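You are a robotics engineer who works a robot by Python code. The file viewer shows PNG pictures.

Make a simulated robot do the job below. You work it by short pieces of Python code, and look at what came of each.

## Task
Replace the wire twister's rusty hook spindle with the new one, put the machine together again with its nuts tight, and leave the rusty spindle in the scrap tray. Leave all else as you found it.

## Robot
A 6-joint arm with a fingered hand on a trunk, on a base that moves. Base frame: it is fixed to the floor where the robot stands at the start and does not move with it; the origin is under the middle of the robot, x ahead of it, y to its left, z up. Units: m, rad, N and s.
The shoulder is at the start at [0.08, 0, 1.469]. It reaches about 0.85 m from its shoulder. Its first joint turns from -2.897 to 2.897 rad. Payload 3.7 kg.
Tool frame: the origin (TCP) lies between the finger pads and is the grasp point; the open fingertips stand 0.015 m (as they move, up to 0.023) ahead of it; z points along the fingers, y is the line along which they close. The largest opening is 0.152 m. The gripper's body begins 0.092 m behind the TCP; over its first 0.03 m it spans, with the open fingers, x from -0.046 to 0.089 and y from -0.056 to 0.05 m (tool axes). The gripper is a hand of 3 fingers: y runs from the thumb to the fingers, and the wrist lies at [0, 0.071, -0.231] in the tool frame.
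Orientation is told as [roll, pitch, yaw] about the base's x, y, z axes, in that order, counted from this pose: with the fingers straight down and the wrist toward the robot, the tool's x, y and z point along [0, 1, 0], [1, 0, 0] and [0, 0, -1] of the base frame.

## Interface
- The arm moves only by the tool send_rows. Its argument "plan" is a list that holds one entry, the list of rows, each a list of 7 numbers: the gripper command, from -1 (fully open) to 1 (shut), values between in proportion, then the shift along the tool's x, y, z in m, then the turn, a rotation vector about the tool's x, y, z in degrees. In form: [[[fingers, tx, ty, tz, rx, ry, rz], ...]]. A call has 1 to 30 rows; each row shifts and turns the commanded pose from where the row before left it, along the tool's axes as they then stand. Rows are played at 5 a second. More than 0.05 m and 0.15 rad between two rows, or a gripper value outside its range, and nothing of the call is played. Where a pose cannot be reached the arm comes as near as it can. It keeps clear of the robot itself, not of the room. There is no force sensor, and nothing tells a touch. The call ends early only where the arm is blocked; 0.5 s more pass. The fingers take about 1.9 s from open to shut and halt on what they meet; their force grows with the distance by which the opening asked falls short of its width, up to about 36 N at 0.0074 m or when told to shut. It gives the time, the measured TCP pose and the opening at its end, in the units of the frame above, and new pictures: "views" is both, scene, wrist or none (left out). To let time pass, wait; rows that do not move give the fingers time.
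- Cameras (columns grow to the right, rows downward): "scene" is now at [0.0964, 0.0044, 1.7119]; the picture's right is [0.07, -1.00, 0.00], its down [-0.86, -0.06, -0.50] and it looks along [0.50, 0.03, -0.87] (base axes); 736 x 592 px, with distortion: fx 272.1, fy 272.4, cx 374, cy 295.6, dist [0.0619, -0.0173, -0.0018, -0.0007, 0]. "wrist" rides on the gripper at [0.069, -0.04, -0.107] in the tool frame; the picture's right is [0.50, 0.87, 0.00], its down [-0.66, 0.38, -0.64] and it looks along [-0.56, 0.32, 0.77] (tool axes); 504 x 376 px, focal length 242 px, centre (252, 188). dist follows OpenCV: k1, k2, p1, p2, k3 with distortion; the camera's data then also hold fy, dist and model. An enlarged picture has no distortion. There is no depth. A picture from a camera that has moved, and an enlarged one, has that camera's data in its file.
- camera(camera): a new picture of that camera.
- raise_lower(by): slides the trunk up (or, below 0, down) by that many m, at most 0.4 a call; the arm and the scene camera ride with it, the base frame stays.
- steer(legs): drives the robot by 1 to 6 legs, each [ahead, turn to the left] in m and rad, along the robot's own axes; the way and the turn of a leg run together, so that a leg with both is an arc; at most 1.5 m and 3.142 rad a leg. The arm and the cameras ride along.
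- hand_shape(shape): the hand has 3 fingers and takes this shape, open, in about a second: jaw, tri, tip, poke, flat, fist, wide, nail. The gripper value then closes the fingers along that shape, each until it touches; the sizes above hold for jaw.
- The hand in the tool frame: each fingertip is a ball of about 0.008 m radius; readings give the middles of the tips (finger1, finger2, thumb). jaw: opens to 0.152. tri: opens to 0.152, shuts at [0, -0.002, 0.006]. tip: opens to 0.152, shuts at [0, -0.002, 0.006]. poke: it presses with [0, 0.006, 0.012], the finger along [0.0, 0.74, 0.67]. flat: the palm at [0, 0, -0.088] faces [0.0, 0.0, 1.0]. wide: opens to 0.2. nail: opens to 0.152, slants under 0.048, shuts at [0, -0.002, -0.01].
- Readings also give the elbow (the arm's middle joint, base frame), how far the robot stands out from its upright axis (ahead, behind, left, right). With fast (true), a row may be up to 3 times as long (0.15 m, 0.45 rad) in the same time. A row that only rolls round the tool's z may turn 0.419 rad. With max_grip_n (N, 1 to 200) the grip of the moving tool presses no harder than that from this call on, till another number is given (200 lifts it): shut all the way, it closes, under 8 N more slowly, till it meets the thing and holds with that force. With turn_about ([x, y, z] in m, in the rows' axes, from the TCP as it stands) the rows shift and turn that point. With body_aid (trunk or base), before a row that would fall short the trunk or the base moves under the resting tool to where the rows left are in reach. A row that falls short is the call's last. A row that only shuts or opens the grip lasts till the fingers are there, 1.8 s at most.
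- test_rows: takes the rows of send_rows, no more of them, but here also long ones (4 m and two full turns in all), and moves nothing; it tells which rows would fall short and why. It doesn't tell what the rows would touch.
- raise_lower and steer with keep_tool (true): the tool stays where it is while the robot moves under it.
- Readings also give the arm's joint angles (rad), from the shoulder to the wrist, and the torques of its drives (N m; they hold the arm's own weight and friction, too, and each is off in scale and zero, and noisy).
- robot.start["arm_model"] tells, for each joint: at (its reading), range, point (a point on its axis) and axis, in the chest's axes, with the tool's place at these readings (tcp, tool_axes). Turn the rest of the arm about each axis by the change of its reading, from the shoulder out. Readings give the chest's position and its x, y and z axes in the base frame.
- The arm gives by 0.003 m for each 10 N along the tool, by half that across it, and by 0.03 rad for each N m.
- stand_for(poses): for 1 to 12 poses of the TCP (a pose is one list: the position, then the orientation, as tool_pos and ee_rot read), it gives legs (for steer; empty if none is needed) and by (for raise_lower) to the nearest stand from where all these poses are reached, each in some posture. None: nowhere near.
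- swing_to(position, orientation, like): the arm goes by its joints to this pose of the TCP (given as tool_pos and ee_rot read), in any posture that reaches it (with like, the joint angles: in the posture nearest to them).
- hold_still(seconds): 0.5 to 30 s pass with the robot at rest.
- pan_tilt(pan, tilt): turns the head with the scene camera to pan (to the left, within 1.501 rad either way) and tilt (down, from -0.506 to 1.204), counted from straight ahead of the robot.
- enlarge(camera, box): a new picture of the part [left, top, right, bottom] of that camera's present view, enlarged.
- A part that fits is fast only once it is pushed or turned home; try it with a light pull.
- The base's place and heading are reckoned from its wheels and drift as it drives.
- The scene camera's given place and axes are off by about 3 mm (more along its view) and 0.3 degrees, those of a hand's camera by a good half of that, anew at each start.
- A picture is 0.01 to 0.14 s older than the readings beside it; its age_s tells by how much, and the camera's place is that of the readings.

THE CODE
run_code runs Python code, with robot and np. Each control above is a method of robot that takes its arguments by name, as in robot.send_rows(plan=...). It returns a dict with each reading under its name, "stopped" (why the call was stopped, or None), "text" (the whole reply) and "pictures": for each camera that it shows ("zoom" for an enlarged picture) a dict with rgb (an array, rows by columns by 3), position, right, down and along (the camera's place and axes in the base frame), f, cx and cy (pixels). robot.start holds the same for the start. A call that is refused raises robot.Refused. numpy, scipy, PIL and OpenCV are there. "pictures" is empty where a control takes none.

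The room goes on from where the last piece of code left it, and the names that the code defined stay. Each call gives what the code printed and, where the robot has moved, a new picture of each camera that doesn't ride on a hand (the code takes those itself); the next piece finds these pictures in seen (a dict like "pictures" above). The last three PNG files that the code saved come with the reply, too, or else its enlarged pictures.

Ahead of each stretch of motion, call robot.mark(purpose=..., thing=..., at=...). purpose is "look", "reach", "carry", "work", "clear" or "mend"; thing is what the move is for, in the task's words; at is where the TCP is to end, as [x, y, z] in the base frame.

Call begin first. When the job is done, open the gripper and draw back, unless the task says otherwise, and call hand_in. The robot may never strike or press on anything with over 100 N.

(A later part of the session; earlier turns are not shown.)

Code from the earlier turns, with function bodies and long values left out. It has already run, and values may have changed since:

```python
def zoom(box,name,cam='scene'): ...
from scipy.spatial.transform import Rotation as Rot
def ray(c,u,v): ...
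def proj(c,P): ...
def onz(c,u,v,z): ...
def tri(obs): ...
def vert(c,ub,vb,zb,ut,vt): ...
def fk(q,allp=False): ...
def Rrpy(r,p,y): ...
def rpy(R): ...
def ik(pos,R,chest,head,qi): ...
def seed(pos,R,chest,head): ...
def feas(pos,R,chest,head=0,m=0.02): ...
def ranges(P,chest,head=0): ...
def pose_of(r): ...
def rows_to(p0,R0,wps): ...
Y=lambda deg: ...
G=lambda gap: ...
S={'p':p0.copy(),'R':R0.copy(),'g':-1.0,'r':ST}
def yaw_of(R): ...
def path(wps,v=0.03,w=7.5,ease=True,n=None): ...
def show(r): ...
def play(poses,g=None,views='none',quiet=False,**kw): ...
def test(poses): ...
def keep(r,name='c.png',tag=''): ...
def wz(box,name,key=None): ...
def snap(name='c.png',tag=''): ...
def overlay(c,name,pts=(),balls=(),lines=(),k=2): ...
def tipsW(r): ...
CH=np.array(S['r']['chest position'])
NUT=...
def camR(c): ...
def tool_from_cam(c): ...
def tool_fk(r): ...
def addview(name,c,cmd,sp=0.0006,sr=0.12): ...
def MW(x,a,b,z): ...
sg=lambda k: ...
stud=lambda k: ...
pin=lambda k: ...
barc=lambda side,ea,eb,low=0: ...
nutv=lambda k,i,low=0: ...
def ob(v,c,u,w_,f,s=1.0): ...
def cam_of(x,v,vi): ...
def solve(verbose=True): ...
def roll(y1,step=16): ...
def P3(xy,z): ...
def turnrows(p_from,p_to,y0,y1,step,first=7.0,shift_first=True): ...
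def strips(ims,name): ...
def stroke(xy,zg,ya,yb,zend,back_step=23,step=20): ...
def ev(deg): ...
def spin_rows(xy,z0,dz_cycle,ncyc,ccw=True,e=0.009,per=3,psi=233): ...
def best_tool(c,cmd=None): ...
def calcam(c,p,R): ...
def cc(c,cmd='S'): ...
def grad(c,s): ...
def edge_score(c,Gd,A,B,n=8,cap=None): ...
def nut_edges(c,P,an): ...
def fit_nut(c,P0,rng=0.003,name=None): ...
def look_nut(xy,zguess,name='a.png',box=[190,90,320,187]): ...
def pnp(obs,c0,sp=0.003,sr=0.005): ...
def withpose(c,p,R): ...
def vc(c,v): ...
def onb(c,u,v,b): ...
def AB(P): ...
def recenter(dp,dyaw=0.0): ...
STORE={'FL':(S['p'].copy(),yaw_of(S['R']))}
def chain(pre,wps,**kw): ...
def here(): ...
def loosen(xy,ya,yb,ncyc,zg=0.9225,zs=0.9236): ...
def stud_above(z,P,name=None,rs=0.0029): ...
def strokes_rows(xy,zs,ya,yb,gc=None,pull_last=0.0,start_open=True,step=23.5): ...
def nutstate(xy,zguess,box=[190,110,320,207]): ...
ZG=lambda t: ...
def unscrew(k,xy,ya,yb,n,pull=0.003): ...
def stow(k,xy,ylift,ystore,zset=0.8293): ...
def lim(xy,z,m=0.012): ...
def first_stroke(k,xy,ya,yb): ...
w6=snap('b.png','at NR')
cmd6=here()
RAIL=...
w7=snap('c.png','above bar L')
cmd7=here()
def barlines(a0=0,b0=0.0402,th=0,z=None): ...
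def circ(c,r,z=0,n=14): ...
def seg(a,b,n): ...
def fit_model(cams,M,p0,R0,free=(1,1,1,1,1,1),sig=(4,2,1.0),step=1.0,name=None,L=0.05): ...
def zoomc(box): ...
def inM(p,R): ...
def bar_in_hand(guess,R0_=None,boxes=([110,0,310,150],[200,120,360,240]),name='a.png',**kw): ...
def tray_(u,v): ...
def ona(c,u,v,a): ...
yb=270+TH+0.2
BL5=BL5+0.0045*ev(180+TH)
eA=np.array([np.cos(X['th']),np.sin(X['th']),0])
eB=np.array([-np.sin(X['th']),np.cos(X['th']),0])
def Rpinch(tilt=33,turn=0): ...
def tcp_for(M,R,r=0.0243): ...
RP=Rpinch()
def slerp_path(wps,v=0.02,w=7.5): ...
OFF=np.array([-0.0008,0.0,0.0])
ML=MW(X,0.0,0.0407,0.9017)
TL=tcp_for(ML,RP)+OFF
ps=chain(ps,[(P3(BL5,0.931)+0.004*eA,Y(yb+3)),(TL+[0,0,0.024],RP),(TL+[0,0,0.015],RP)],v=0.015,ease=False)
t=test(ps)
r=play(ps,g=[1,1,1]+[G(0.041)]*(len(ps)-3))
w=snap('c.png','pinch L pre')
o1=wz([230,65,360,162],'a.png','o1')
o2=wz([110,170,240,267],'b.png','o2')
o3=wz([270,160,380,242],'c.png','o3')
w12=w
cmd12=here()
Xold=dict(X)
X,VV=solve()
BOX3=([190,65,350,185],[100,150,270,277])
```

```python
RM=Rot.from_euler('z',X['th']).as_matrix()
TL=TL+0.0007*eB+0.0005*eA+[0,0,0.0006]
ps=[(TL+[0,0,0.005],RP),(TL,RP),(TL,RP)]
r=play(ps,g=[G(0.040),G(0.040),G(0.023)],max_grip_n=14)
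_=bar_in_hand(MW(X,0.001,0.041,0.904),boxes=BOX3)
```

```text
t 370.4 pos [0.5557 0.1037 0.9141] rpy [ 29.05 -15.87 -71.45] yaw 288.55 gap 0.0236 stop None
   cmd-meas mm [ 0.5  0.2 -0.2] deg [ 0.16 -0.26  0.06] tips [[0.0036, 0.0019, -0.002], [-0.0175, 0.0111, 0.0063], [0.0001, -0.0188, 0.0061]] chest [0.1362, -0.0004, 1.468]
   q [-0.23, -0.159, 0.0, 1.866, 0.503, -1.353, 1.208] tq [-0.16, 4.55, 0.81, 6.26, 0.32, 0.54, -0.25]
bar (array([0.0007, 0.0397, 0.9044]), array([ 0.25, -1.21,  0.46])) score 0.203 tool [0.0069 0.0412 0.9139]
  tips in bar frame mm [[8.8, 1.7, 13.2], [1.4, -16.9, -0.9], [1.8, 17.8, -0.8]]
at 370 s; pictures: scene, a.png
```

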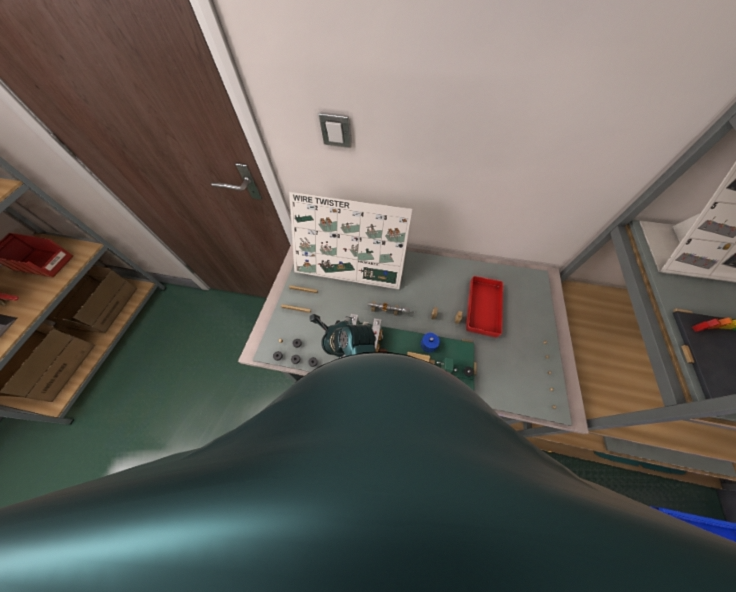

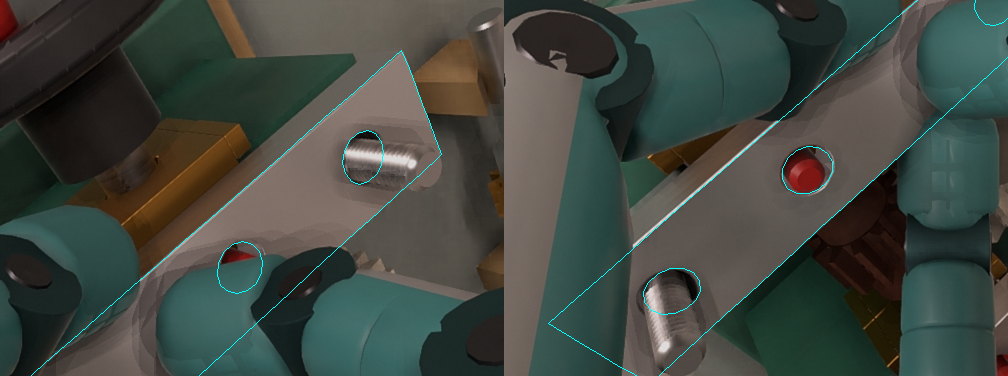

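```python
ps=[(TL+[0,0,z],RP) for z in (0.002,0.005,0.009)]
r=play(ps)
_=bar_in_hand(MW(X,0.001,0.0405,0.915),boxes=BOX3)
```

```text
t 371.5 pos [0.5564 0.1046 0.9233] rpy [ 29.05 -15.87 -71.51] yaw 288.49 gap 0.0243 stop None
   cmd-meas mm [-0.2 -0.7 -0.4] deg [ 0.16 -0.26  0.11] tips [[0.0102, 0.006, 0.0038], [-0.0192, 0.0107, 0.0058], [0.0006, -0.0197, 0.0065]] chest [0.1363, -0.0004, 1.468]
   q [-0.229, -0.159, 0.0, 1.901, 0.499, -1.384, 1.223] tq [-0.17, 4.97, 0.88, 6.0, 0.27, 0.73, -0.31]
bar (array([0.0009, 0.0398, 0.9132]), array([ 0.16, -0.77,  0.07])) score 0.208 tool [0.0074 0.0412 0.9232]
  tips in bar frame mm [[18.7, 1.3, 12.9], [0.1, -17.5, -1.0], [2.2, 18.7, -0.7]]
at 371 s; pictures: scene, a.png
```

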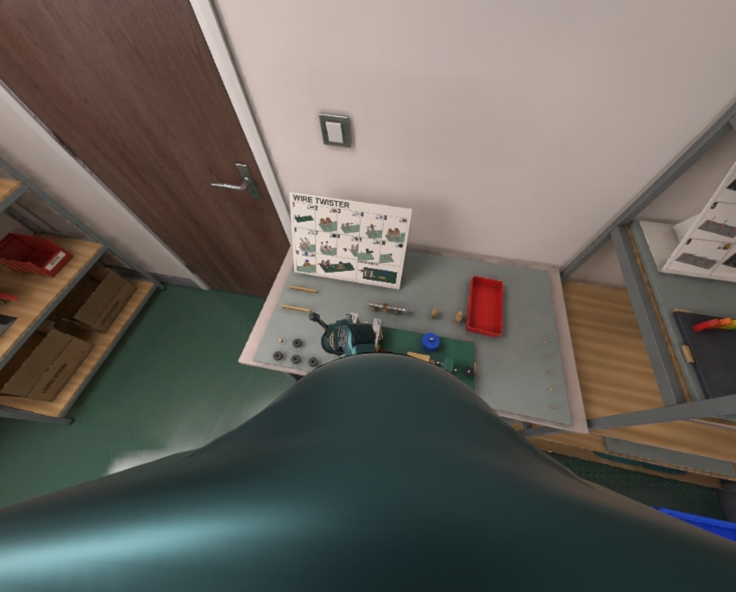

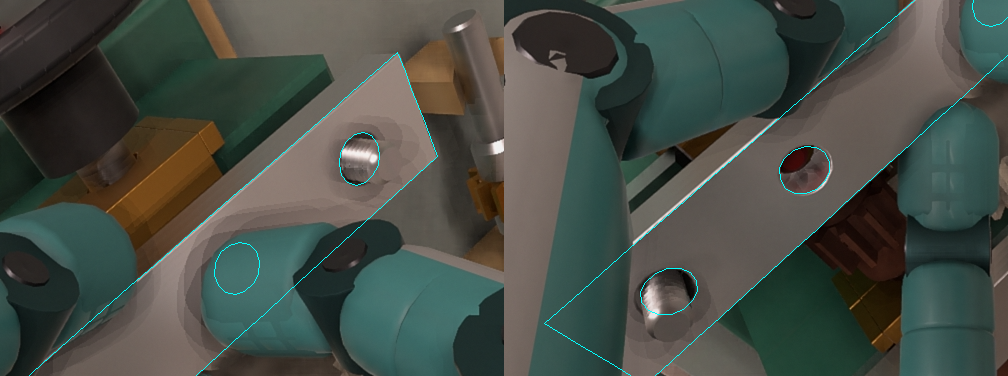

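```python
robot.mark(purpose='carry',thing='left clamp bar',at=list(tcp_for(MW(X,0.14,0.295,0.832),RP)))
ps=[(TL+[0,0,z],RP) for z in (0.015,0.023,0.032,0.042)]
r=play(ps)
pb,Rb,pt,Rt=bar_in_hand(MW(X,0.001,0.040,0.946),boxes=BOX3)
w=snap('c.png','bar L up')
```

```text
t 372.7 pos [0.5573 0.104  0.9552] rpy [ 29.05 -15.87 -71.51] yaw 288.49 gap 0.0241 stop None
   cmd-meas mm [-1.1 -0.1  0.7] deg [ 0.16 -0.26  0.11] tips [[0.0084, 0.0055, 0.0012], [-0.0192, 0.0107, 0.0058], [0.0, -0.0186, 0.0061]] chest [0.1365, -0.0005, 1.468]
   q [-0.23, -0.148, 0.0, 2.016, 0.49, -1.492, 1.285] tq [-0.68, 3.83, 0.71, 5.81, 0.32, 0.46, -0.16]
bar (array([0.0015, 0.0407, 0.9473]), array([ 0.2 , -1.04, -1.1 ])) score 0.207 tool [0.0075 0.0413 0.9557]
  tips in bar frame mm [[15.4, 0.3, 12.5], [0.0, -18.4, -2.5], [1.2, 16.6, -1.9]]
pic 13 bar L up
at 373 s; pictures: scene, a.png, c.png
```

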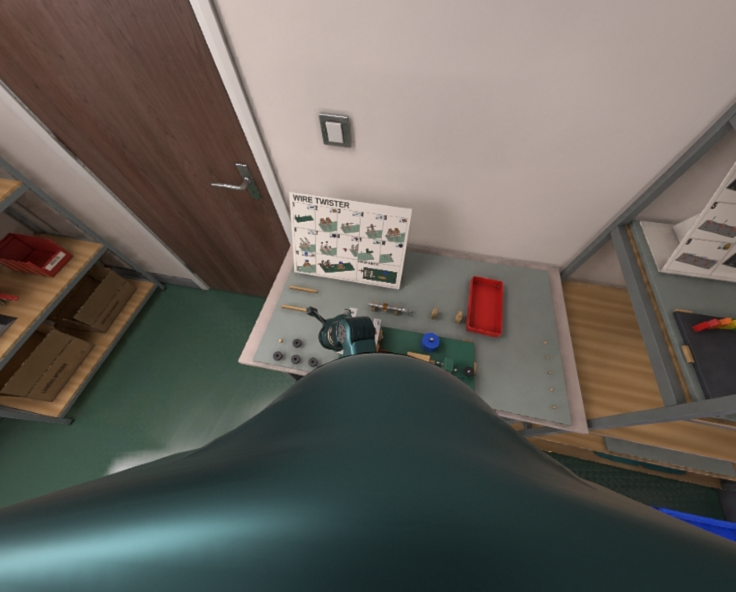

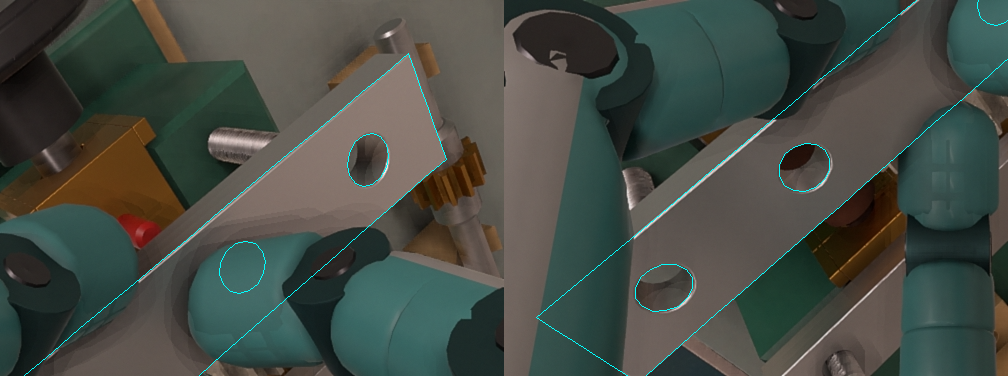

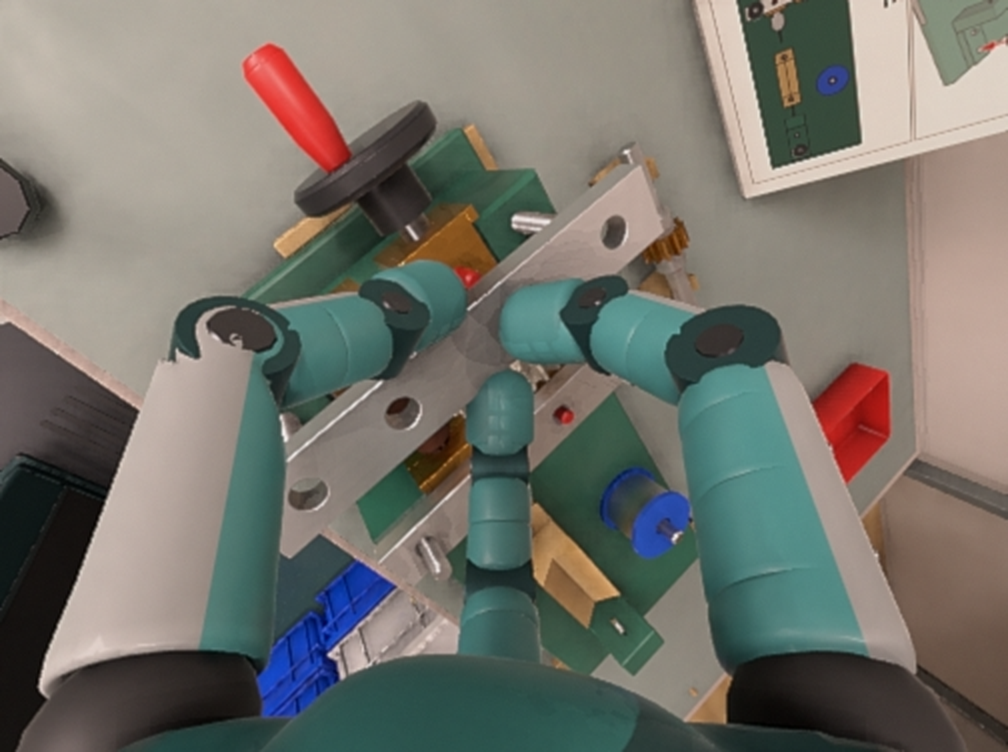

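```python
def hold_rel(pb,Rb,pt,Rt): return Rt.T@(pb-pt),Rt.T@Rb
HB=hold_rel(pb,Rb,pt,Rt)
DZ=0.095
RAILPOS=dict(L=MW(X,0.140,0.298,0.8336),R=MW(X,0.140,0.238,0.8336))
TLr=RAILPOS['L']-RP@HB[0]
print(TLr)
ps=path([(S['p']+0.02*eB+[0,0,0.003],RP),(TLr+[0,0,DZ+0.014],RP)],v=0.025)
t=test(ps);print(len(ps),t); assert t.startswith('every')
r=play(ps)
def trunk(dz,keep=False):
    global CH
    c0=np.array(S['r']['chest position'])
    r=robot.raise_lower(by=dz,keep_tool=True) if keep else robot.raise_lower(by=dz)
    if not keep: S['p']=S['p']+[0,0,dz]
    S['r']=r; CH=CH+[0,0,dz]; show(r); return r
r=trunk(-DZ)
w=snap('c.png','bar L over rails')
pb,Rb,pt,Rt=bar_in_hand(RAILPOS['L']+[0,0,0.014],boxes=BOX3)
overlay(calcam(w,pt,Rt),'c.png',lines=[np.array(q+q[:1]) for q in RAIL])
```

```text
[0.7268 0.3413 0.842 ]
14 every row is in reach
fingertips at the last pose, as now bent (base frame): [[0.737, 0.339, 0.955], [0.72, 0.322, 0.939], [0.726, 0.357, 0.94]]
t 376.0 pos [0.7283 0.3402 0.951 ] rpy [ 29.05 -15.87 -71.45] yaw 288.55 gap 0.0245 stop None
   cmd-meas mm [-1.5  1.1 -0. ] deg [ 0.16 -0.26  0.06] tips [[0.0127, 0.0066, 0.0034], [-0.0192, 0.0107, 0.0058], [-0.0003, -0.0193, 0.0062]] chest [0.1371, 0.0002, 1.4683]
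   q [-0.62, 0.707, 0.0, 0.735, 0.391, -0.944, 1.468] tq [0.19, 15.06, 0.78, 5.89, 0.21, 0.4, -0.15]
t 377.7 pos [0.7292 0.3392 0.8568] rpy [ 29.05 -15.87 -71.45] yaw 288.55 gap 0.0234 stop None
   cmd-meas mm [-2.4  2.1 -0.8] deg [ 0.16 -0.26  0.06] tips [[0.0094, 0.0066, 0.0019], [-0.0192, 0.0107, 0.0058], [0.0007, -0.0191, 0.0061]] chest [0.1356, -0.0006, 1.3727]
   q [-0.62, 0.703, 0.0, 0.745, 0.389, -0.951, 1.47] tq [0.15, 14.73, 0.77, 5.82, 0.21, 0.35, -0.2]
pic 14 bar L over rails
bar (array([0.1417, 0.2971, 0.8475]), array([ 0.66,  0.05, -1.43])) score 0.201 tool [0.1474 0.2974 0.8563]
  tips in bar frame mm [[16.4, -0.1, 13.4], [-0.1, -18.6, -1.9], [1.1, 17.2, -1.4]]
at 378 s; pictures: scene, a.png, c.png
```

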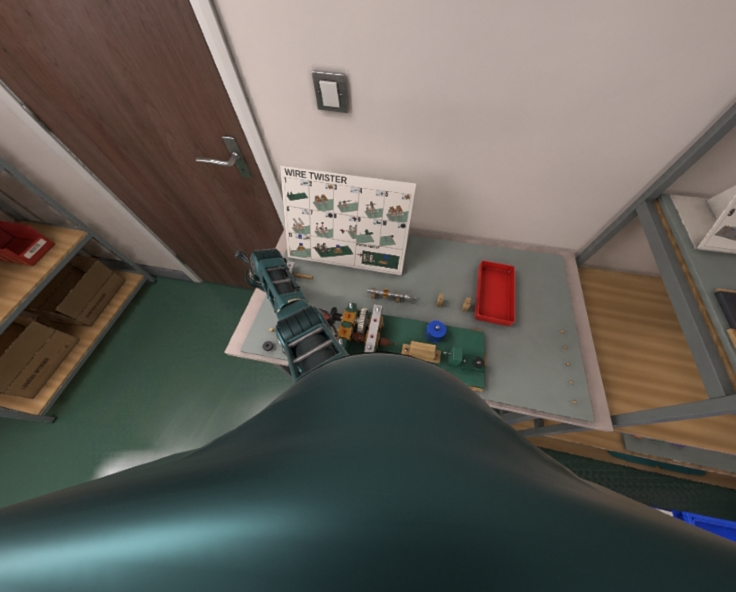

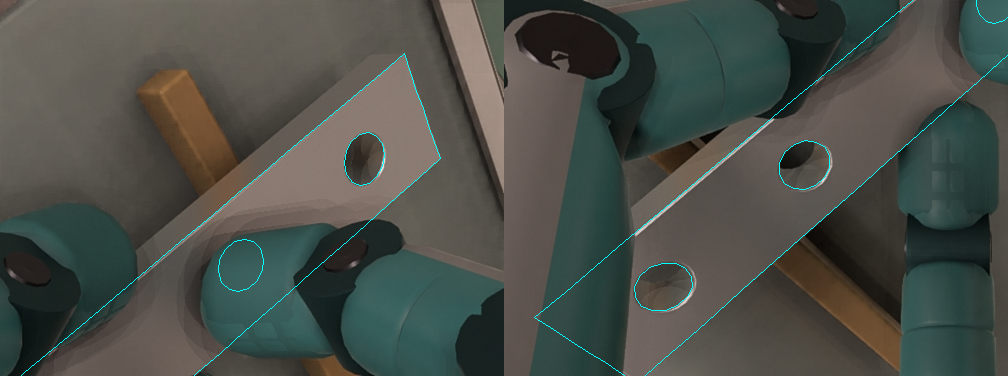

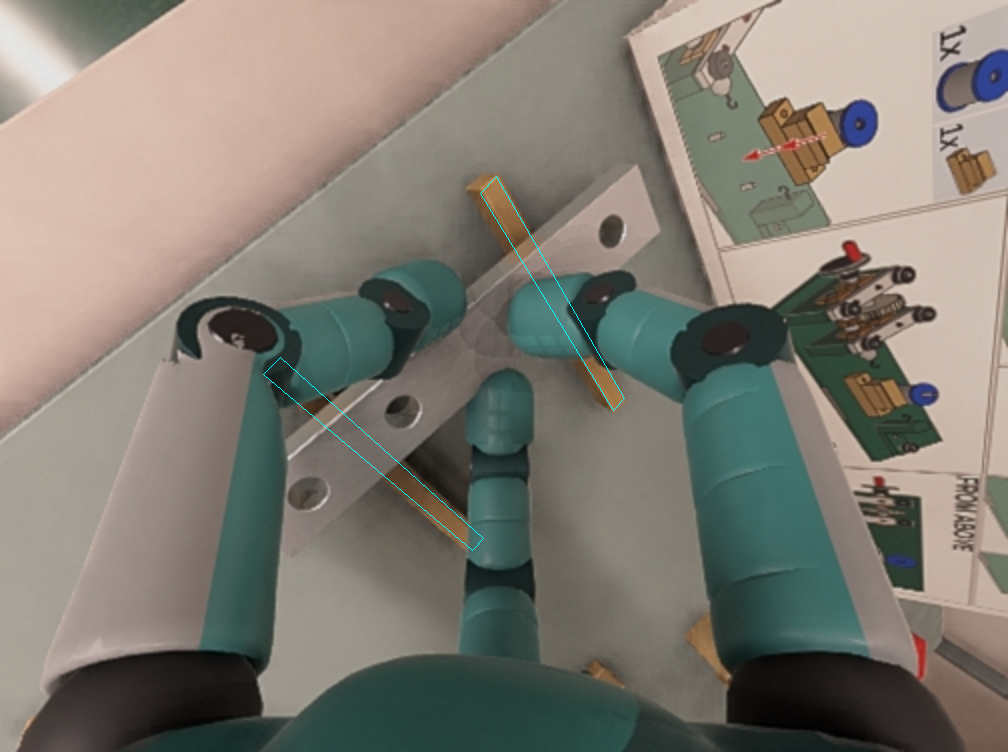

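```python
zS1=zoom([325,290,405,354],'b.png'); zS2=zoom([360,275,425,310],'t.png'); zS3=zoom([465,255,530,330],'t.png')
import os; os.remove('t.png')
p=S['p'].copy()
ps=[(p-[0,0,0.008],RP),(p-[0,0,0.0125],RP),(p-[0,0,0.0146],RP)]
r=play(ps,quiet=True); STORE['barL']=S['p'].copy()
robot.mark(purpose='clear',thing='left clamp bar',at=list(S['p']+[0,0,0.02]))
r=play([here(),(S['p']+[0,0,0.018],RP)],g=G(0.040))
pbL,RbL,pt,Rt=bar_in_hand(RAILPOS['L']+[0.001,0,0],boxes=BOX3); cmdBL=S['p'].copy(); ptBL=pt
MR=MW(X,0.0005,-0.0402,0.9017); TR=tcp_for(MR,RP)+[-0.0005,0,0]
ps=path([(S['p']+[-0.012,-0.015,0.05],RP),([0.655,0.21,0.957],RP),(TR+[0.012,0.035,0.042],RP),(TR+[0,0,0.015],RP)],v=0.035)
t=test(ps);print(len(ps),t); assert t.startswith('every')
robot.mark(purpose='reach',thing='right clamp bar',at=list(TR))
r=play(ps)
w=snap('c.png','pinch R pre')
_=bar_in_hand(MW(X,0,-0.0402,0.904),boxes=BOX3,name='c.png')
```

```text
t 380.5 pos [0.7285 0.3396 0.8579] rpy [ 29.16 -15.7  -71.39] yaw 288.61 gap 0.04 stop None
   cmd-meas mm [-1.7  1.7  1.5] deg [-0.04 -0.21 -0.03] tips [[0.0254, 0.0144, 0.0059], [-0.024, 0.0147, 0.006], [-0.0005, -0.0279, 0.0058]] chest [0.1353, -0.0008, 1.3727]
   q [-0.618, 0.702, 0.0, 0.756, 0.389, -0.96, 1.473] tq [-0.21, 14.33, 0.84, 5.44, 0.1, 0.31, -0.11]
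bar (array([0.1415, 0.2974, 0.8353]), array([-0.34,  0.01, -1.09])) score 0.295 tool [0.1471 0.2977 0.8585]
  tips in bar frame mm [[33.3, 1.0, 34.1], [-2.0, -24.6, 10.7], [-3.9, 24.0, 10.6]]
14 every row is in reach
fingertips at the last pose, as now bent (base frame): [[0.573, 0.019, 0.939], [0.534, 0.0, 0.916], [0.541, 0.048, 0.916]]
t 383.8 pos [0.5451 0.0216 0.9284] rpy [ 29.16 -15.7  -71.39] yaw 288.61 gap 0.04 stop None
   cmd-meas mm [ 0.4  1.5 -0.1] deg [-0.04 -0.21 -0.03] tips [[0.0254, 0.0144, 0.0059], [-0.024, 0.0147, 0.006], [-0.0005, -0.0279, 0.0058]] chest [0.1355, -0.0006, 1.3727]
   q [0.119, -0.136, 0.0, 2.274, 0.625, -1.888, 1.157] tq [-0.75, 4.21, 0.8, 4.87, 0.37, 0.39, -0.1]
pic 15 pinch R pre
bar (array([-0.0002, -0.0391,  0.9037]), array([-0.25, -1.  ,  0.99])) score 0.243 tool [ 0.0069 -0.0411  0.9284]
  tips in bar frame mm [[35.4, -2.4, 35.0], [-1.2, -26.7, 12.3], [-1.3, 21.9, 12.1]]
at 384 s; pictures: scene, b.png, a.png, c.png
```

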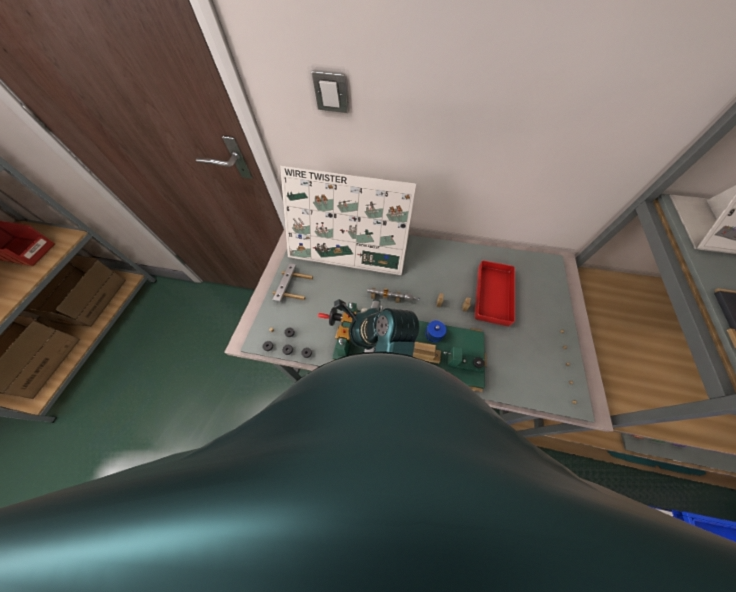

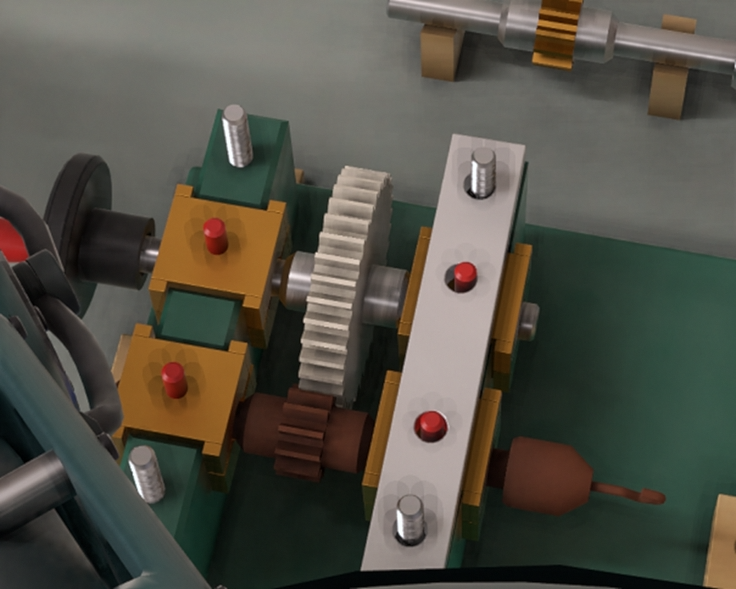

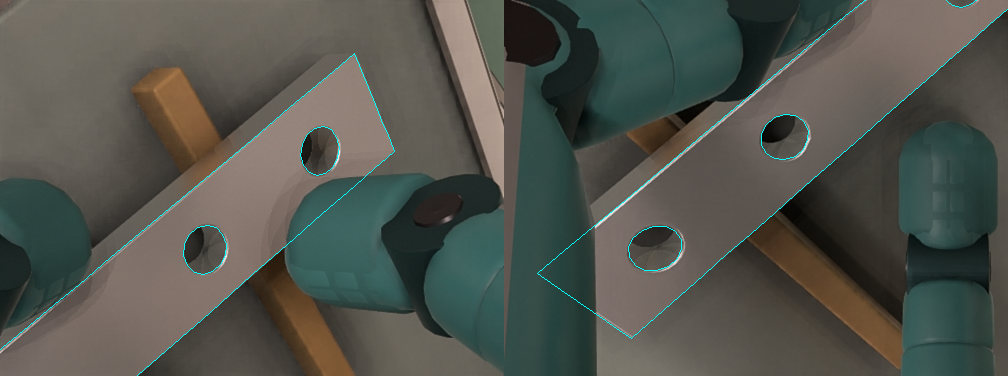

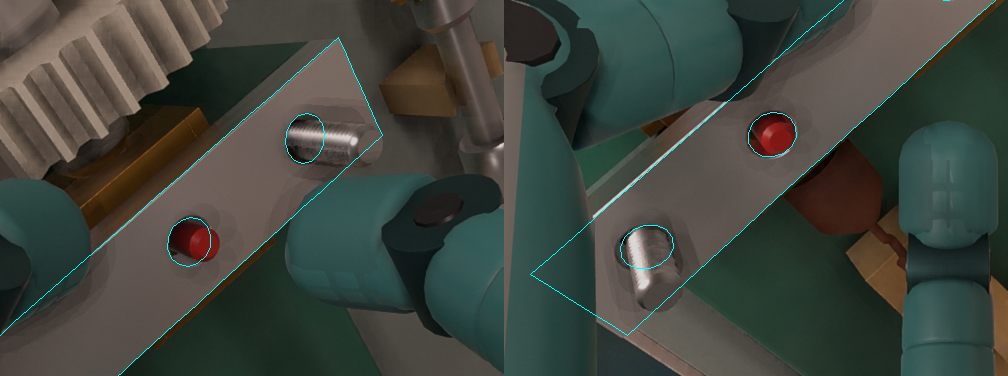

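```python
TR=S['p']+0.002*eB-0.001*eA-[0,0,0.0159]
ps=[(TR+[0,0,0.007],RP),(TR+[0,0,0.002],RP),(TR,RP),(TR,RP)]
r=play(ps,g=[G(0.040)]*3+[G(0.022)],max_grip_n=14)
_=bar_in_hand(MW(X,0.001,-0.040,0.904),boxes=BOX3,name='b.png')
robot.mark(purpose='carry',thing='right clamp bar',at=list(RAILPOS['R']-RP@HB[0]))
ps=[(TR+[0,0,z],RP) for z in (0.002,0.006,0.011)]
r=play(ps)
_=bar_in_hand(MW(X,0.001,-0.040,0.915),boxes=BOX3)
```

```text
t 386.0 pos [0.5453 0.0243 0.9124] rpy [ 29.11 -15.93 -71.45] yaw 288.55 gap 0.0262 stop None
   cmd-meas mm [-0.5  0.9  0. ] deg [ 0.19 -0.19  0.04] tips [[0.0106, 0.0061, 0.0029], [-0.0178, 0.0096, 0.0063], [-0.0006, -0.0203, 0.0063]] chest [0.1356, -0.0008, 1.3727]
   q [0.106, -0.157, 0.0, 2.229, 0.609, -1.827, 1.126] tq [-0.32, 3.79, 0.79, 5.44, 0.55, 0.36, -0.19]
bar (array([-0.0001, -0.0393,  0.903 ]), array([-2.47, -2.06,  1.36])) score 0.208 tool [ 0.0061 -0.039   0.912 ]
  tips in bar frame mm [[18.5, -0.6, 12.5], [0.2, -16.8, -2.7], [1.0, 17.6, -1.4]]
t 387.1 pos [0.5465 0.0255 0.9243] rpy [ 29.11 -15.93 -71.33] yaw 288.67 gap 0.0251 stop None
   cmd-meas mm [-1.7 -0.3 -0.9] deg [ 0.2  -0.19 -0.07] tips [[0.0088, 0.0053, 0.002], [-0.0178, 0.0096, 0.0063], [-0.0006, -0.0203, 0.0063]] chest [0.1358, -0.0007, 1.3727]
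   q [0.105, -0.141, 0.0, 2.258, 0.616, -1.866, 1.154] tq [-0.44, 3.58, 0.81, 5.68, 0.49, 0.35, -0.16]
bar (array([ 0.0009, -0.0379,  0.9165]), array([-1.52, -0.52,  0.34])) score 0.218 tool [ 0.0068 -0.0383  0.924 ]
  tips in bar frame mm [[15.7, -1.0, 11.3], [0.2, -17.6, -3.9], [0.4, 16.9, -3.1]]
at 387 s; pictures: scene, b.png, a.png
```

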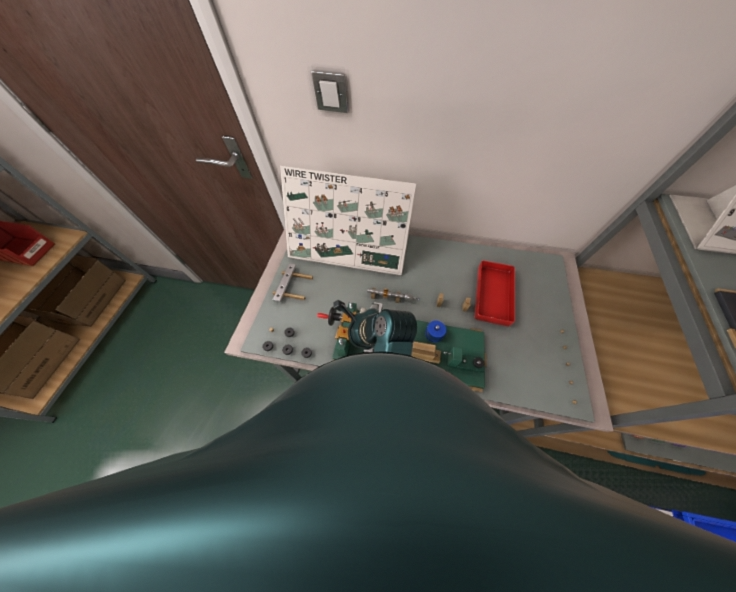

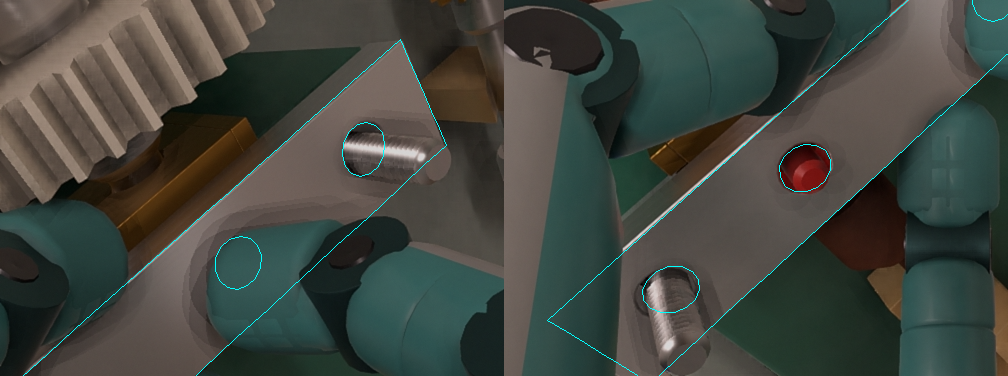

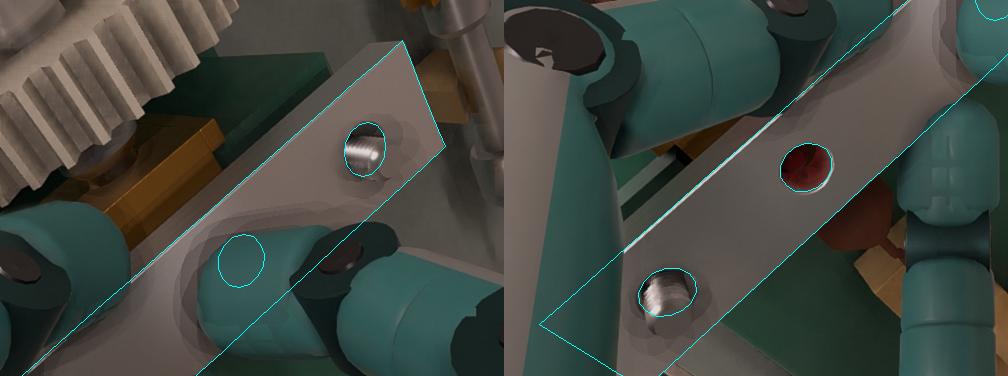

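```python
RAILPOS['R']=MW(X,0.139,0.235,0.8340)
TRr=RAILPOS['R']-RP@HB[0]-[0.001,0,0.001]
pre=[(TR+[0,0,z],RP) for z in (0.018,0.027,0.036)]
ps=chain(pre,[(TR+[0.004,0.012,0.044],RP),([0.63,0.17,0.955],RP),(TRr+[-0.012,-0.012,0.06],RP),(TRr+[0,0,0.014],RP)],v=0.025)
t=test(ps);print(len(ps),t); assert t.startswith('every')
r=play(ps)
pb,Rb,pt,Rt=bar_in_hand(RAILPOS['R']+[0,0,0.014],boxes=BOX3)
```

```text
19 every row is in reach
fingertips at the last pose, as now bent (base frame): [[0.727, 0.277, 0.859], [0.71, 0.261, 0.844], [0.715, 0.296, 0.844]]
t 391.4 pos [0.7193 0.2774 0.8541] rpy [ 29.11 -15.93 -71.45] yaw 288.55 gap 0.0248 stop None
   cmd-meas mm [-2.5  1.5  1.3] deg [ 0.19 -0.19  0.04] tips [[0.0073, 0.0048, 0.0006], [-0.0168, 0.0102, 0.0068], [-0.0005, -0.02, 0.0065]] chest [0.1358, -0.0005, 1.3727]
   q [-0.52, 0.515, 0.0, 1.089, 0.403, -1.131, 1.435] tq [0.21, 12.89, 0.78, 6.19, 0.31, 0.36, -0.21]
bar (array([0.14  , 0.2355, 0.8475]), array([-0.31, -0.08,  0.08])) score 0.213 tool [0.1455 0.2346 0.8544]
  tips in bar frame mm [[13.2, -1.4, 11.1], [1.2, -18.1, -4.0], [0.3, 16.3, -4.2]]
at 391 s; pictures: scene, a.png
```

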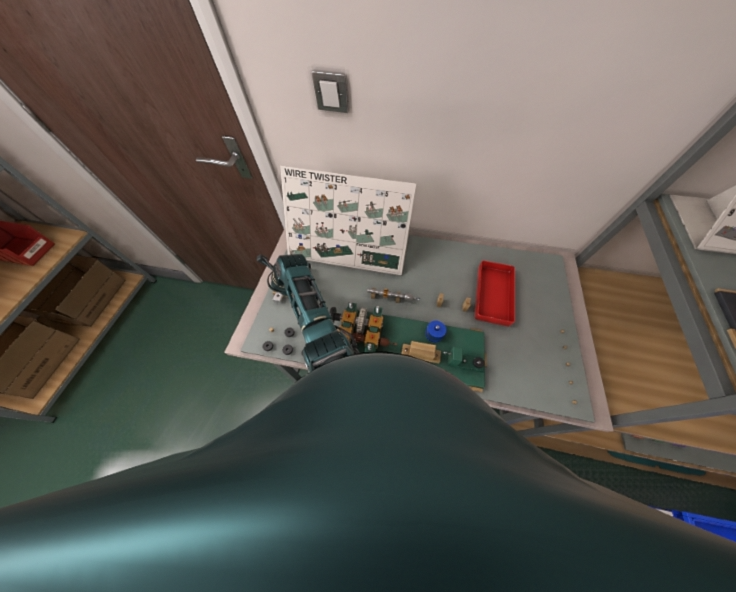

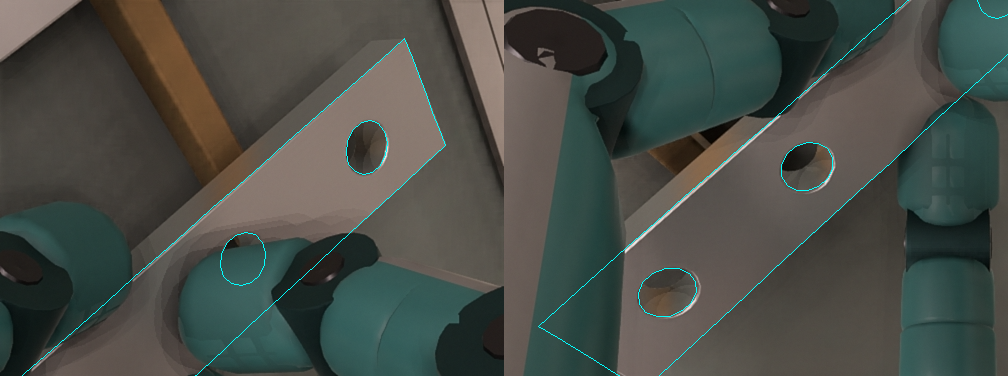

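```python
p=S['p'].copy()
ps=[(p-[0,0,0.007],RP),(p-[0,0,0.011],RP),(p-[0,0,0.0132],RP)]
r=play(ps,quiet=True); STORE['barR']=S['p'].copy()
robot.mark(purpose='clear',thing='right clamp bar',at=list(S['p']+[0,0,0.02]))
r=play([here(),(S['p']+[0,0,0.018],RP)],g=G(0.039))
pbR,RbR,pt,Rt=bar_in_hand(RAILPOS['R']+[0.001,0,0],boxes=BOX3); cmdBR=S['p'].copy(); ptBR=pt
zS4=zoom([338,298,402,349],'b.png')
for nm,Pq in dict(NL=MW(X,-0.025,0.04,0.909),NLup=MW(X,-0.025,0.04,0.94),NR=MW(X,-0.025,-0.04,0.909),NRup=MW(X,-0.025,-0.04,0.94),s1=MW(X,0.135,0.10,0.846),s2=MW(X,0.135,0.155,0.846),s3=MW(X,0.03,0.235,0.846)).items():
    print(nm,[ranges(Pq,CH+[0,0,d])[-1:] for d in (0,0.03,0.06,0.095)])
```

```text
t 393.9 pos [0.7181 0.2778 0.859 ] rpy [ 29.22 -15.7  -71.56] yaw 288.44 gap 0.0396 stop None
   cmd-meas mm [-1.3  1.1  1.2] deg [-0.06 -0.15  0.12] tips [[0.0235, 0.0138, 0.006], [-0.0238, 0.0136, 0.0061], [-0.0003, -0.0279, 0.0063]] chest [0.1353, -0.0008, 1.3727]
   q [-0.522, 0.51, 0.0, 1.119, 0.4, -1.154, 1.447] tq [-0.36, 13.12, 0.78, 5.27, 0.14, 0.38, -0.1]
bar (array([0.1392, 0.2353, 0.8349]), array([-0.45, -0.03,  0.11])) score 0.282 tool [0.1445 0.2347 0.8596]
  tips in bar frame mm [[31.5, -1.1, 34.4], [-3.0, -24.3, 11.9], [-3.1, 23.4, 11.9]]
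NL [[(208, 278)], [(208, 286)], [(208, 294)], [(206, 304)]]
NLup [[(210, 268)], [(208, 278)], [(208, 286)], [(206, 296)]]
NR [[(194, 262)], [(194, 270)], [(192, 278)], [(192, 288)]]
NRup [[(196, 252)], [(194, 260)], [(194, 270)], [(192, 278)]]
s1 [[(204, 310)], [(204, 294)], [(204, 278)], [(202, 256)]]
s2 [[(210, 294)], [(210, 280)], [(208, 262)], [(208, 234)]]
s3 [[(224, 342)], [(224, 324)], [(224, 306)], [(222, 284)]]
at 394 s; pictures: scene, a.png, b.png
```

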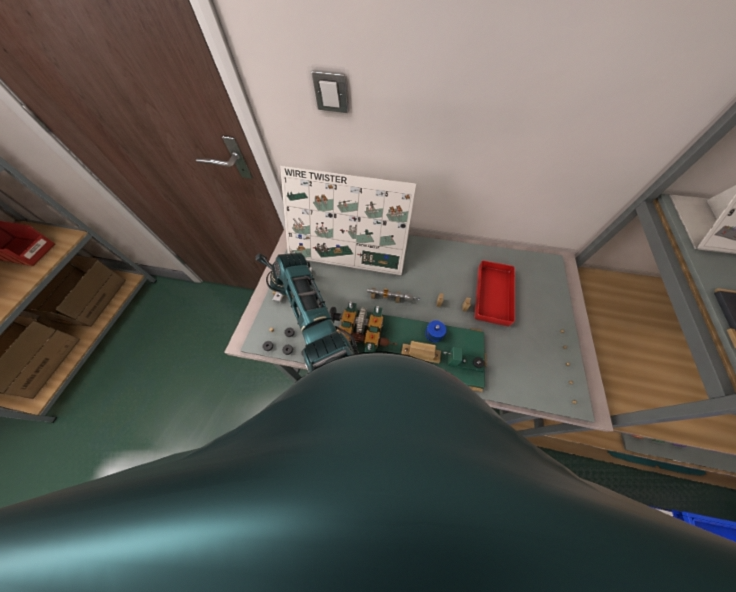

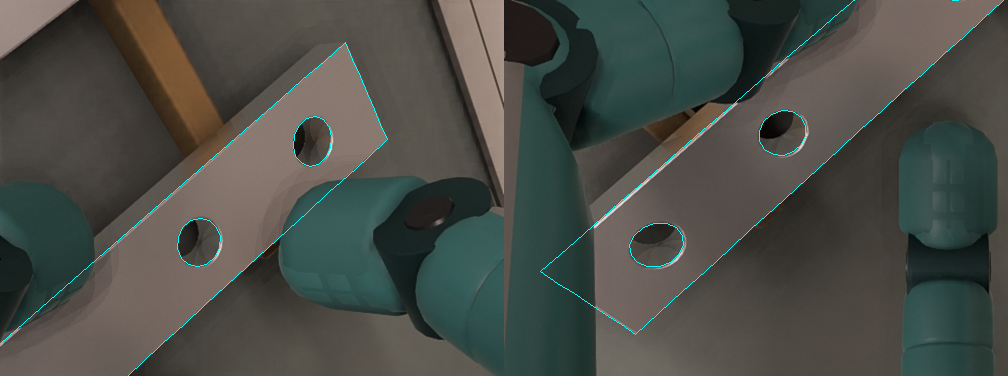

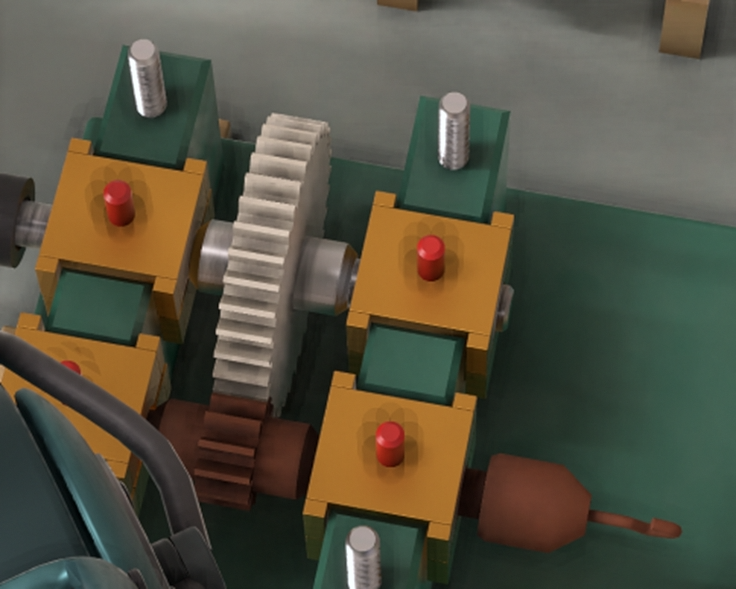

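```python
CAPY=dict(L=263.0,R=203.0)
pL=MW(X,-0.025,0.0402,0.9095)+[-0.0005,0,0]
Rmid=Rot.from_matrix([RP,Y(263)]).mean([0.6,0.4]).as_matrix()
ps=path([(S['p']+[-0.012,-0.01,0.05],RP),([0.63,0.19,0.957],Rmid),(pL+[0.012,0.012,0.042],Y(263)),(pL+[0,0,0.02],Y(263))],v=0.035)
ps+=[(pL+[0,0,0.008],Y(263)),(pL,Y(263))]
t=test(ps);print(len(ps),t); assert t.startswith('every')
robot.mark(purpose='reach',thing='left bearing cap of the spindle',at=list(pL))
r=play(ps,g=[G(0.039)]*2+[G(0.017)]*(len(ps)-2))
w=snap('c.png','cap L')
q1=wz([180,105,330,217],'a.png','q1')
```

```text
13 every row is in reach
fingertips at the last pose, as now bent (base frame): [[0.546, 0.089, 0.903], [0.499, 0.095, 0.904], [0.528, 0.134, 0.903]]
t 396.8 pos [0.5242 0.1086 0.909 ] rpy [ -0.11  -0.06 -96.94] yaw 263.06 gap 0.0164 stop None
   cmd-meas mm [-0.5 -1.6  0.5] deg [ 0.04 -0.12 -0.06] tips [[0.0136, 0.0083, 0.0057], [-0.0151, 0.008, 0.0061], [-0.0003, -0.015, 0.0058]] chest [0.1352, -0.0008, 1.3728]
   q [-0.122, 0.077, 0.0, 2.035, 0.702, -1.838, 2.103] tq [-0.61, 6.03, 0.84, 3.71, 0.05, 0.26, -0.21]
pic 16 cap L
q1 {'f': 812.2, 'cx': 241.9, 'cy': 278.6}
at 397 s; pictures: scene, c.png, a.png
```

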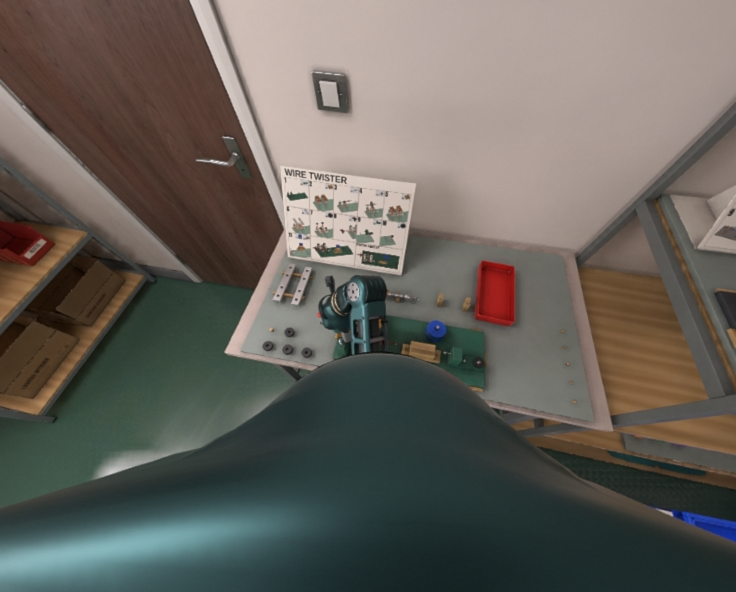

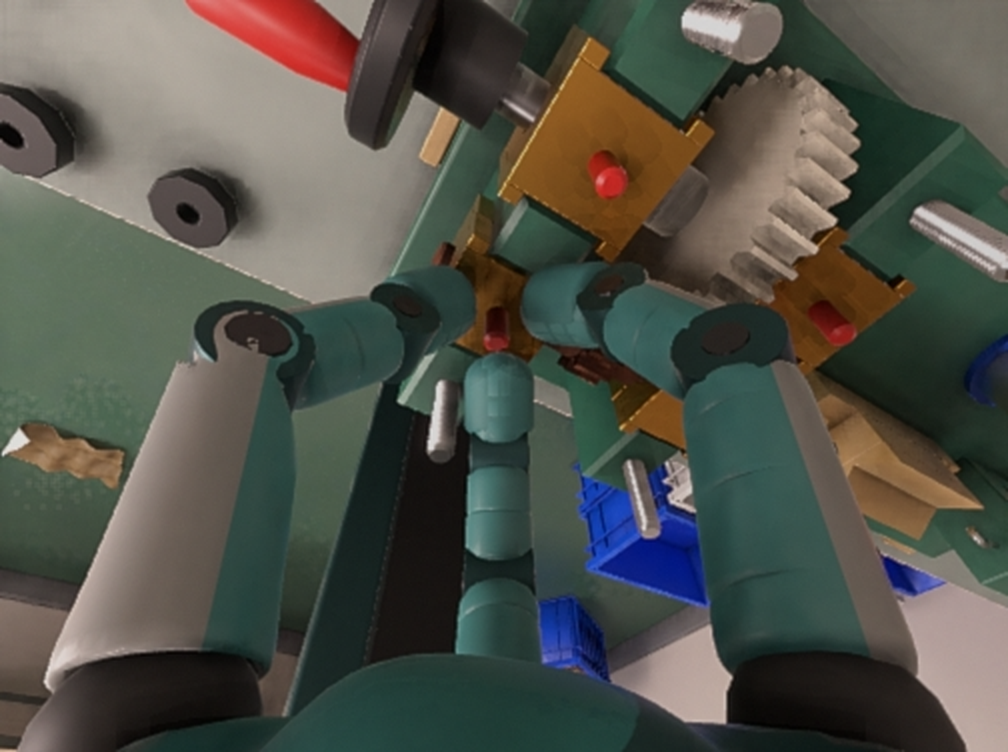

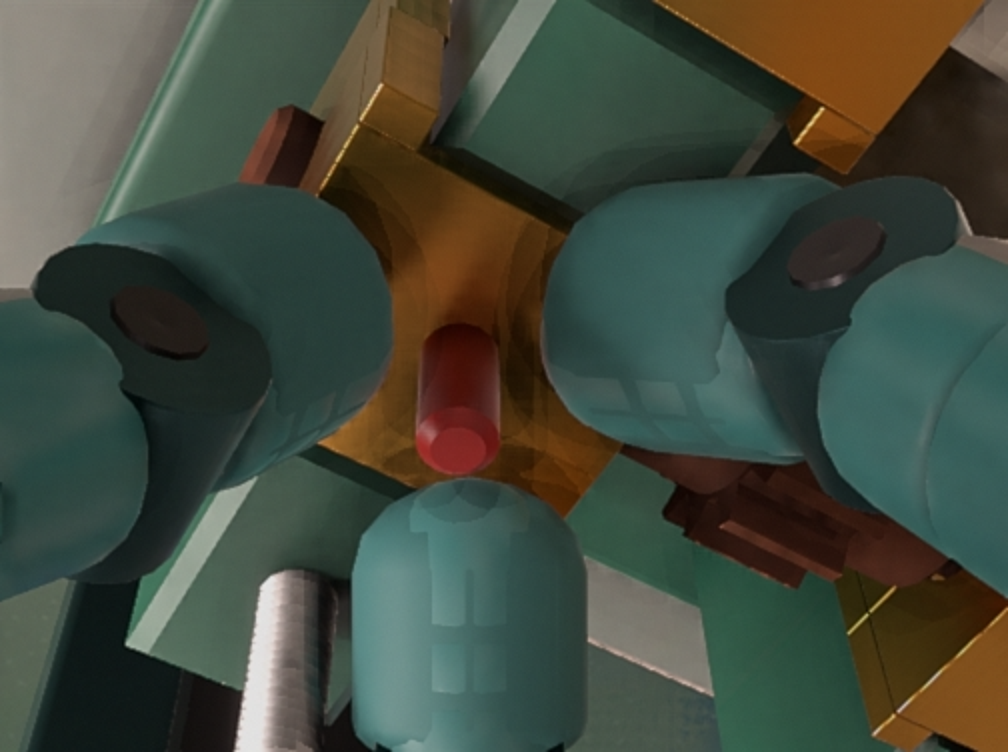

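```python
q2=wz([230,0,380,135],'b.png','q2')
c_=cc(q1); pt,Rt=best_tool(q1,here())
Pp=onz(c_,229,224.5,0.9077); print('pin',AB(Pp),'tool',AB(pt))
```

```text
q2 {'f': 673.9, 'cx': 104.4, 'cy': 523.6}
pin [-0.0247  0.0416  0.9077] tool [-0.025   0.0408  0.9092]
at 397 s; pictures: b.png
```

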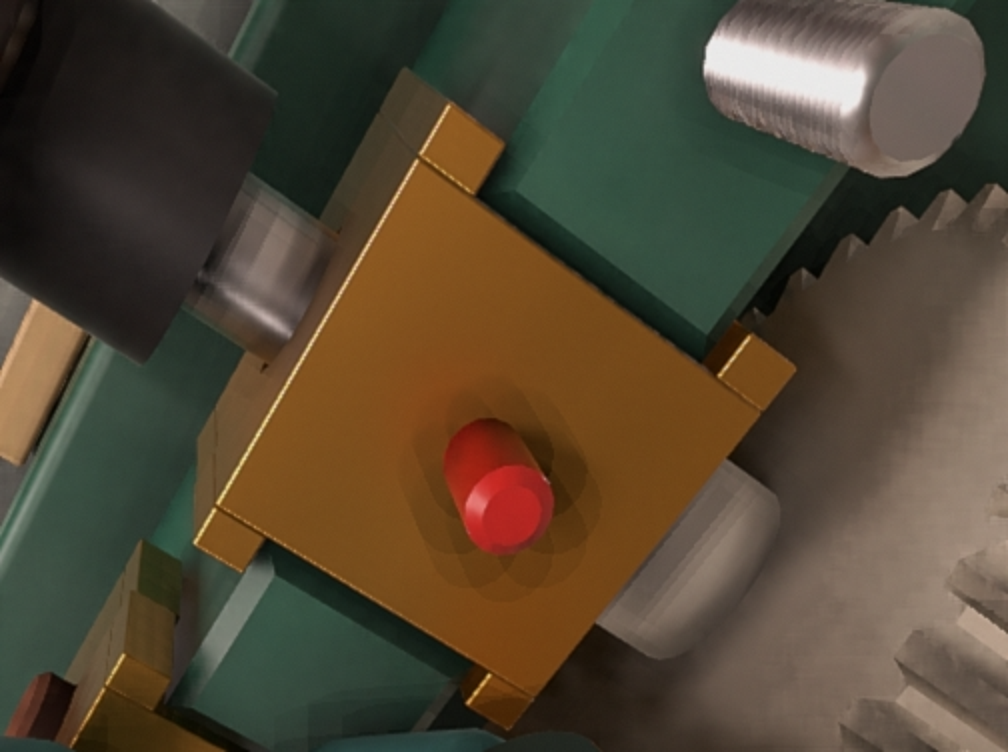

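```python
c_=cc(q2); ZC=X['zb']-0.010
for uv in [(449,103),(504,145),(474,193),(418,155),(219,506),(195,543),(241,571),(263,536),(531,696),(507,730),(466,706),(489,673),(718,376),(751,333),(795,369),(763,411)]:
    print(uv,((AB(onz(c_,uv[0]/2,uv[1]/2,ZC))-[0.025,0.0402,0])*1000).round(1)[:2],end='; ')
print()
print('ear height',vert(c_,449/2,103/2,ZC,404/2,68/2)[1][2]-ZC, vert(cc(q1),381/2,84/2,ZC,392/2,8/2)[1][2]-ZC)
print('post corners',[((AB(onz(c_,u/2,v/2,ZC-0.002)))*1000).round(1)[:2] for u,v in [(517,193),(706,338),(273,558),(452,678)]])
print('pin',AB(onz(c_,512/2,514/2,0.9077)))
pL=pL+0.0005*eB
ps=[(pL,Y(263)),(pL,Y(263))]
r=play(ps,g=[G(0.017),1.0],max_grip_n=12)
robot.mark(purpose='carry',thing='left bearing cap of the spindle',at=list(MW(X,0.135,0.16,0.846)))
r=play([(pL+[0,0,z],Y(263)) for z in (0.002,0.005,0.009)])
q3=wz([180,105,330,217],'a.png','q3')
```

```text
(449, 103) [19.5 18.7]; (504, 145) [19.5 13.5]; (474, 193) [15.9 13.6]; (418, 155) [15.7 18.8]; (219, 506) [-14.4  18.5]; (195, 543) [-18.3  18.7]; (241, 571) [-18.4  13.8]; (263, 536) [-14.7  13.8]; (531, 696) [-14.6 -16.9]; (507, 730) [-18.7 -17.2]; (466, 706) [-18.7 -12.1]; (489, 673) [-14.8 -11.9]; (718, 376) [ 15.8 -12.1]; (751, 333) [ 19.6 -12.1]; (795, 369) [ 19.4 -17.2]; (763, 411) [ 15.7 -17.3]; 
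ear height -0.02964271647146144 -0.0156598442523338
post corners [array([42.5, 50.4]), array([42.4, 30.2]), array([ 8.5, 51.7]), array([ 7.4, 30.3])]
pin [0.0256 0.041  0.9077]
t 397.7 pos [0.5248 0.1066 0.9106] rpy [ -0.06   0.06 -96.94] yaw 263.06 gap 0.0025 stop None
   cmd-meas mm [-1.1  0.9 -1.1] deg [-0.06 -0.05 -0.06] tips [[0.0098, 0.0064, 0.0057], [-0.0103, 0.0064, 0.0067], [-0.0003, -0.01, 0.0074]] chest [0.1351, -0.0005, 1.3728]
   q [-0.124, 0.075, 0.0, 2.037, 0.703, -1.836, 2.105] tq [0.13, 5.45, 0.83, 3.99, -0.08, -0.18, -0.06]
t 398.8 pos [0.5254 0.1083 0.9174] rpy [ -0.11  -0.06 -96.83] yaw 263.17 gap 0.0041 stop None
   cmd-meas mm [-1.7 -0.8  1.1] deg [ 0.04 -0.12 -0.17] tips [[0.0084, 0.0057, 0.005], [-0.009, 0.0054, 0.0058], [0.0005, -0.0072, 0.0054]] chest [0.1359, -0.0005, 1.3727]
   q [-0.122, 0.086, 0.0, 2.061, 0.709, -1.864, 2.126] tq [0.41, 7.36, 0.8, 5.44, 0.37, 0.01, -0.04]
q3 {'f': 812.2, 'cx': 241.9, 'cy': 278.6}
at 399 s; pictures: scene, a.png
```

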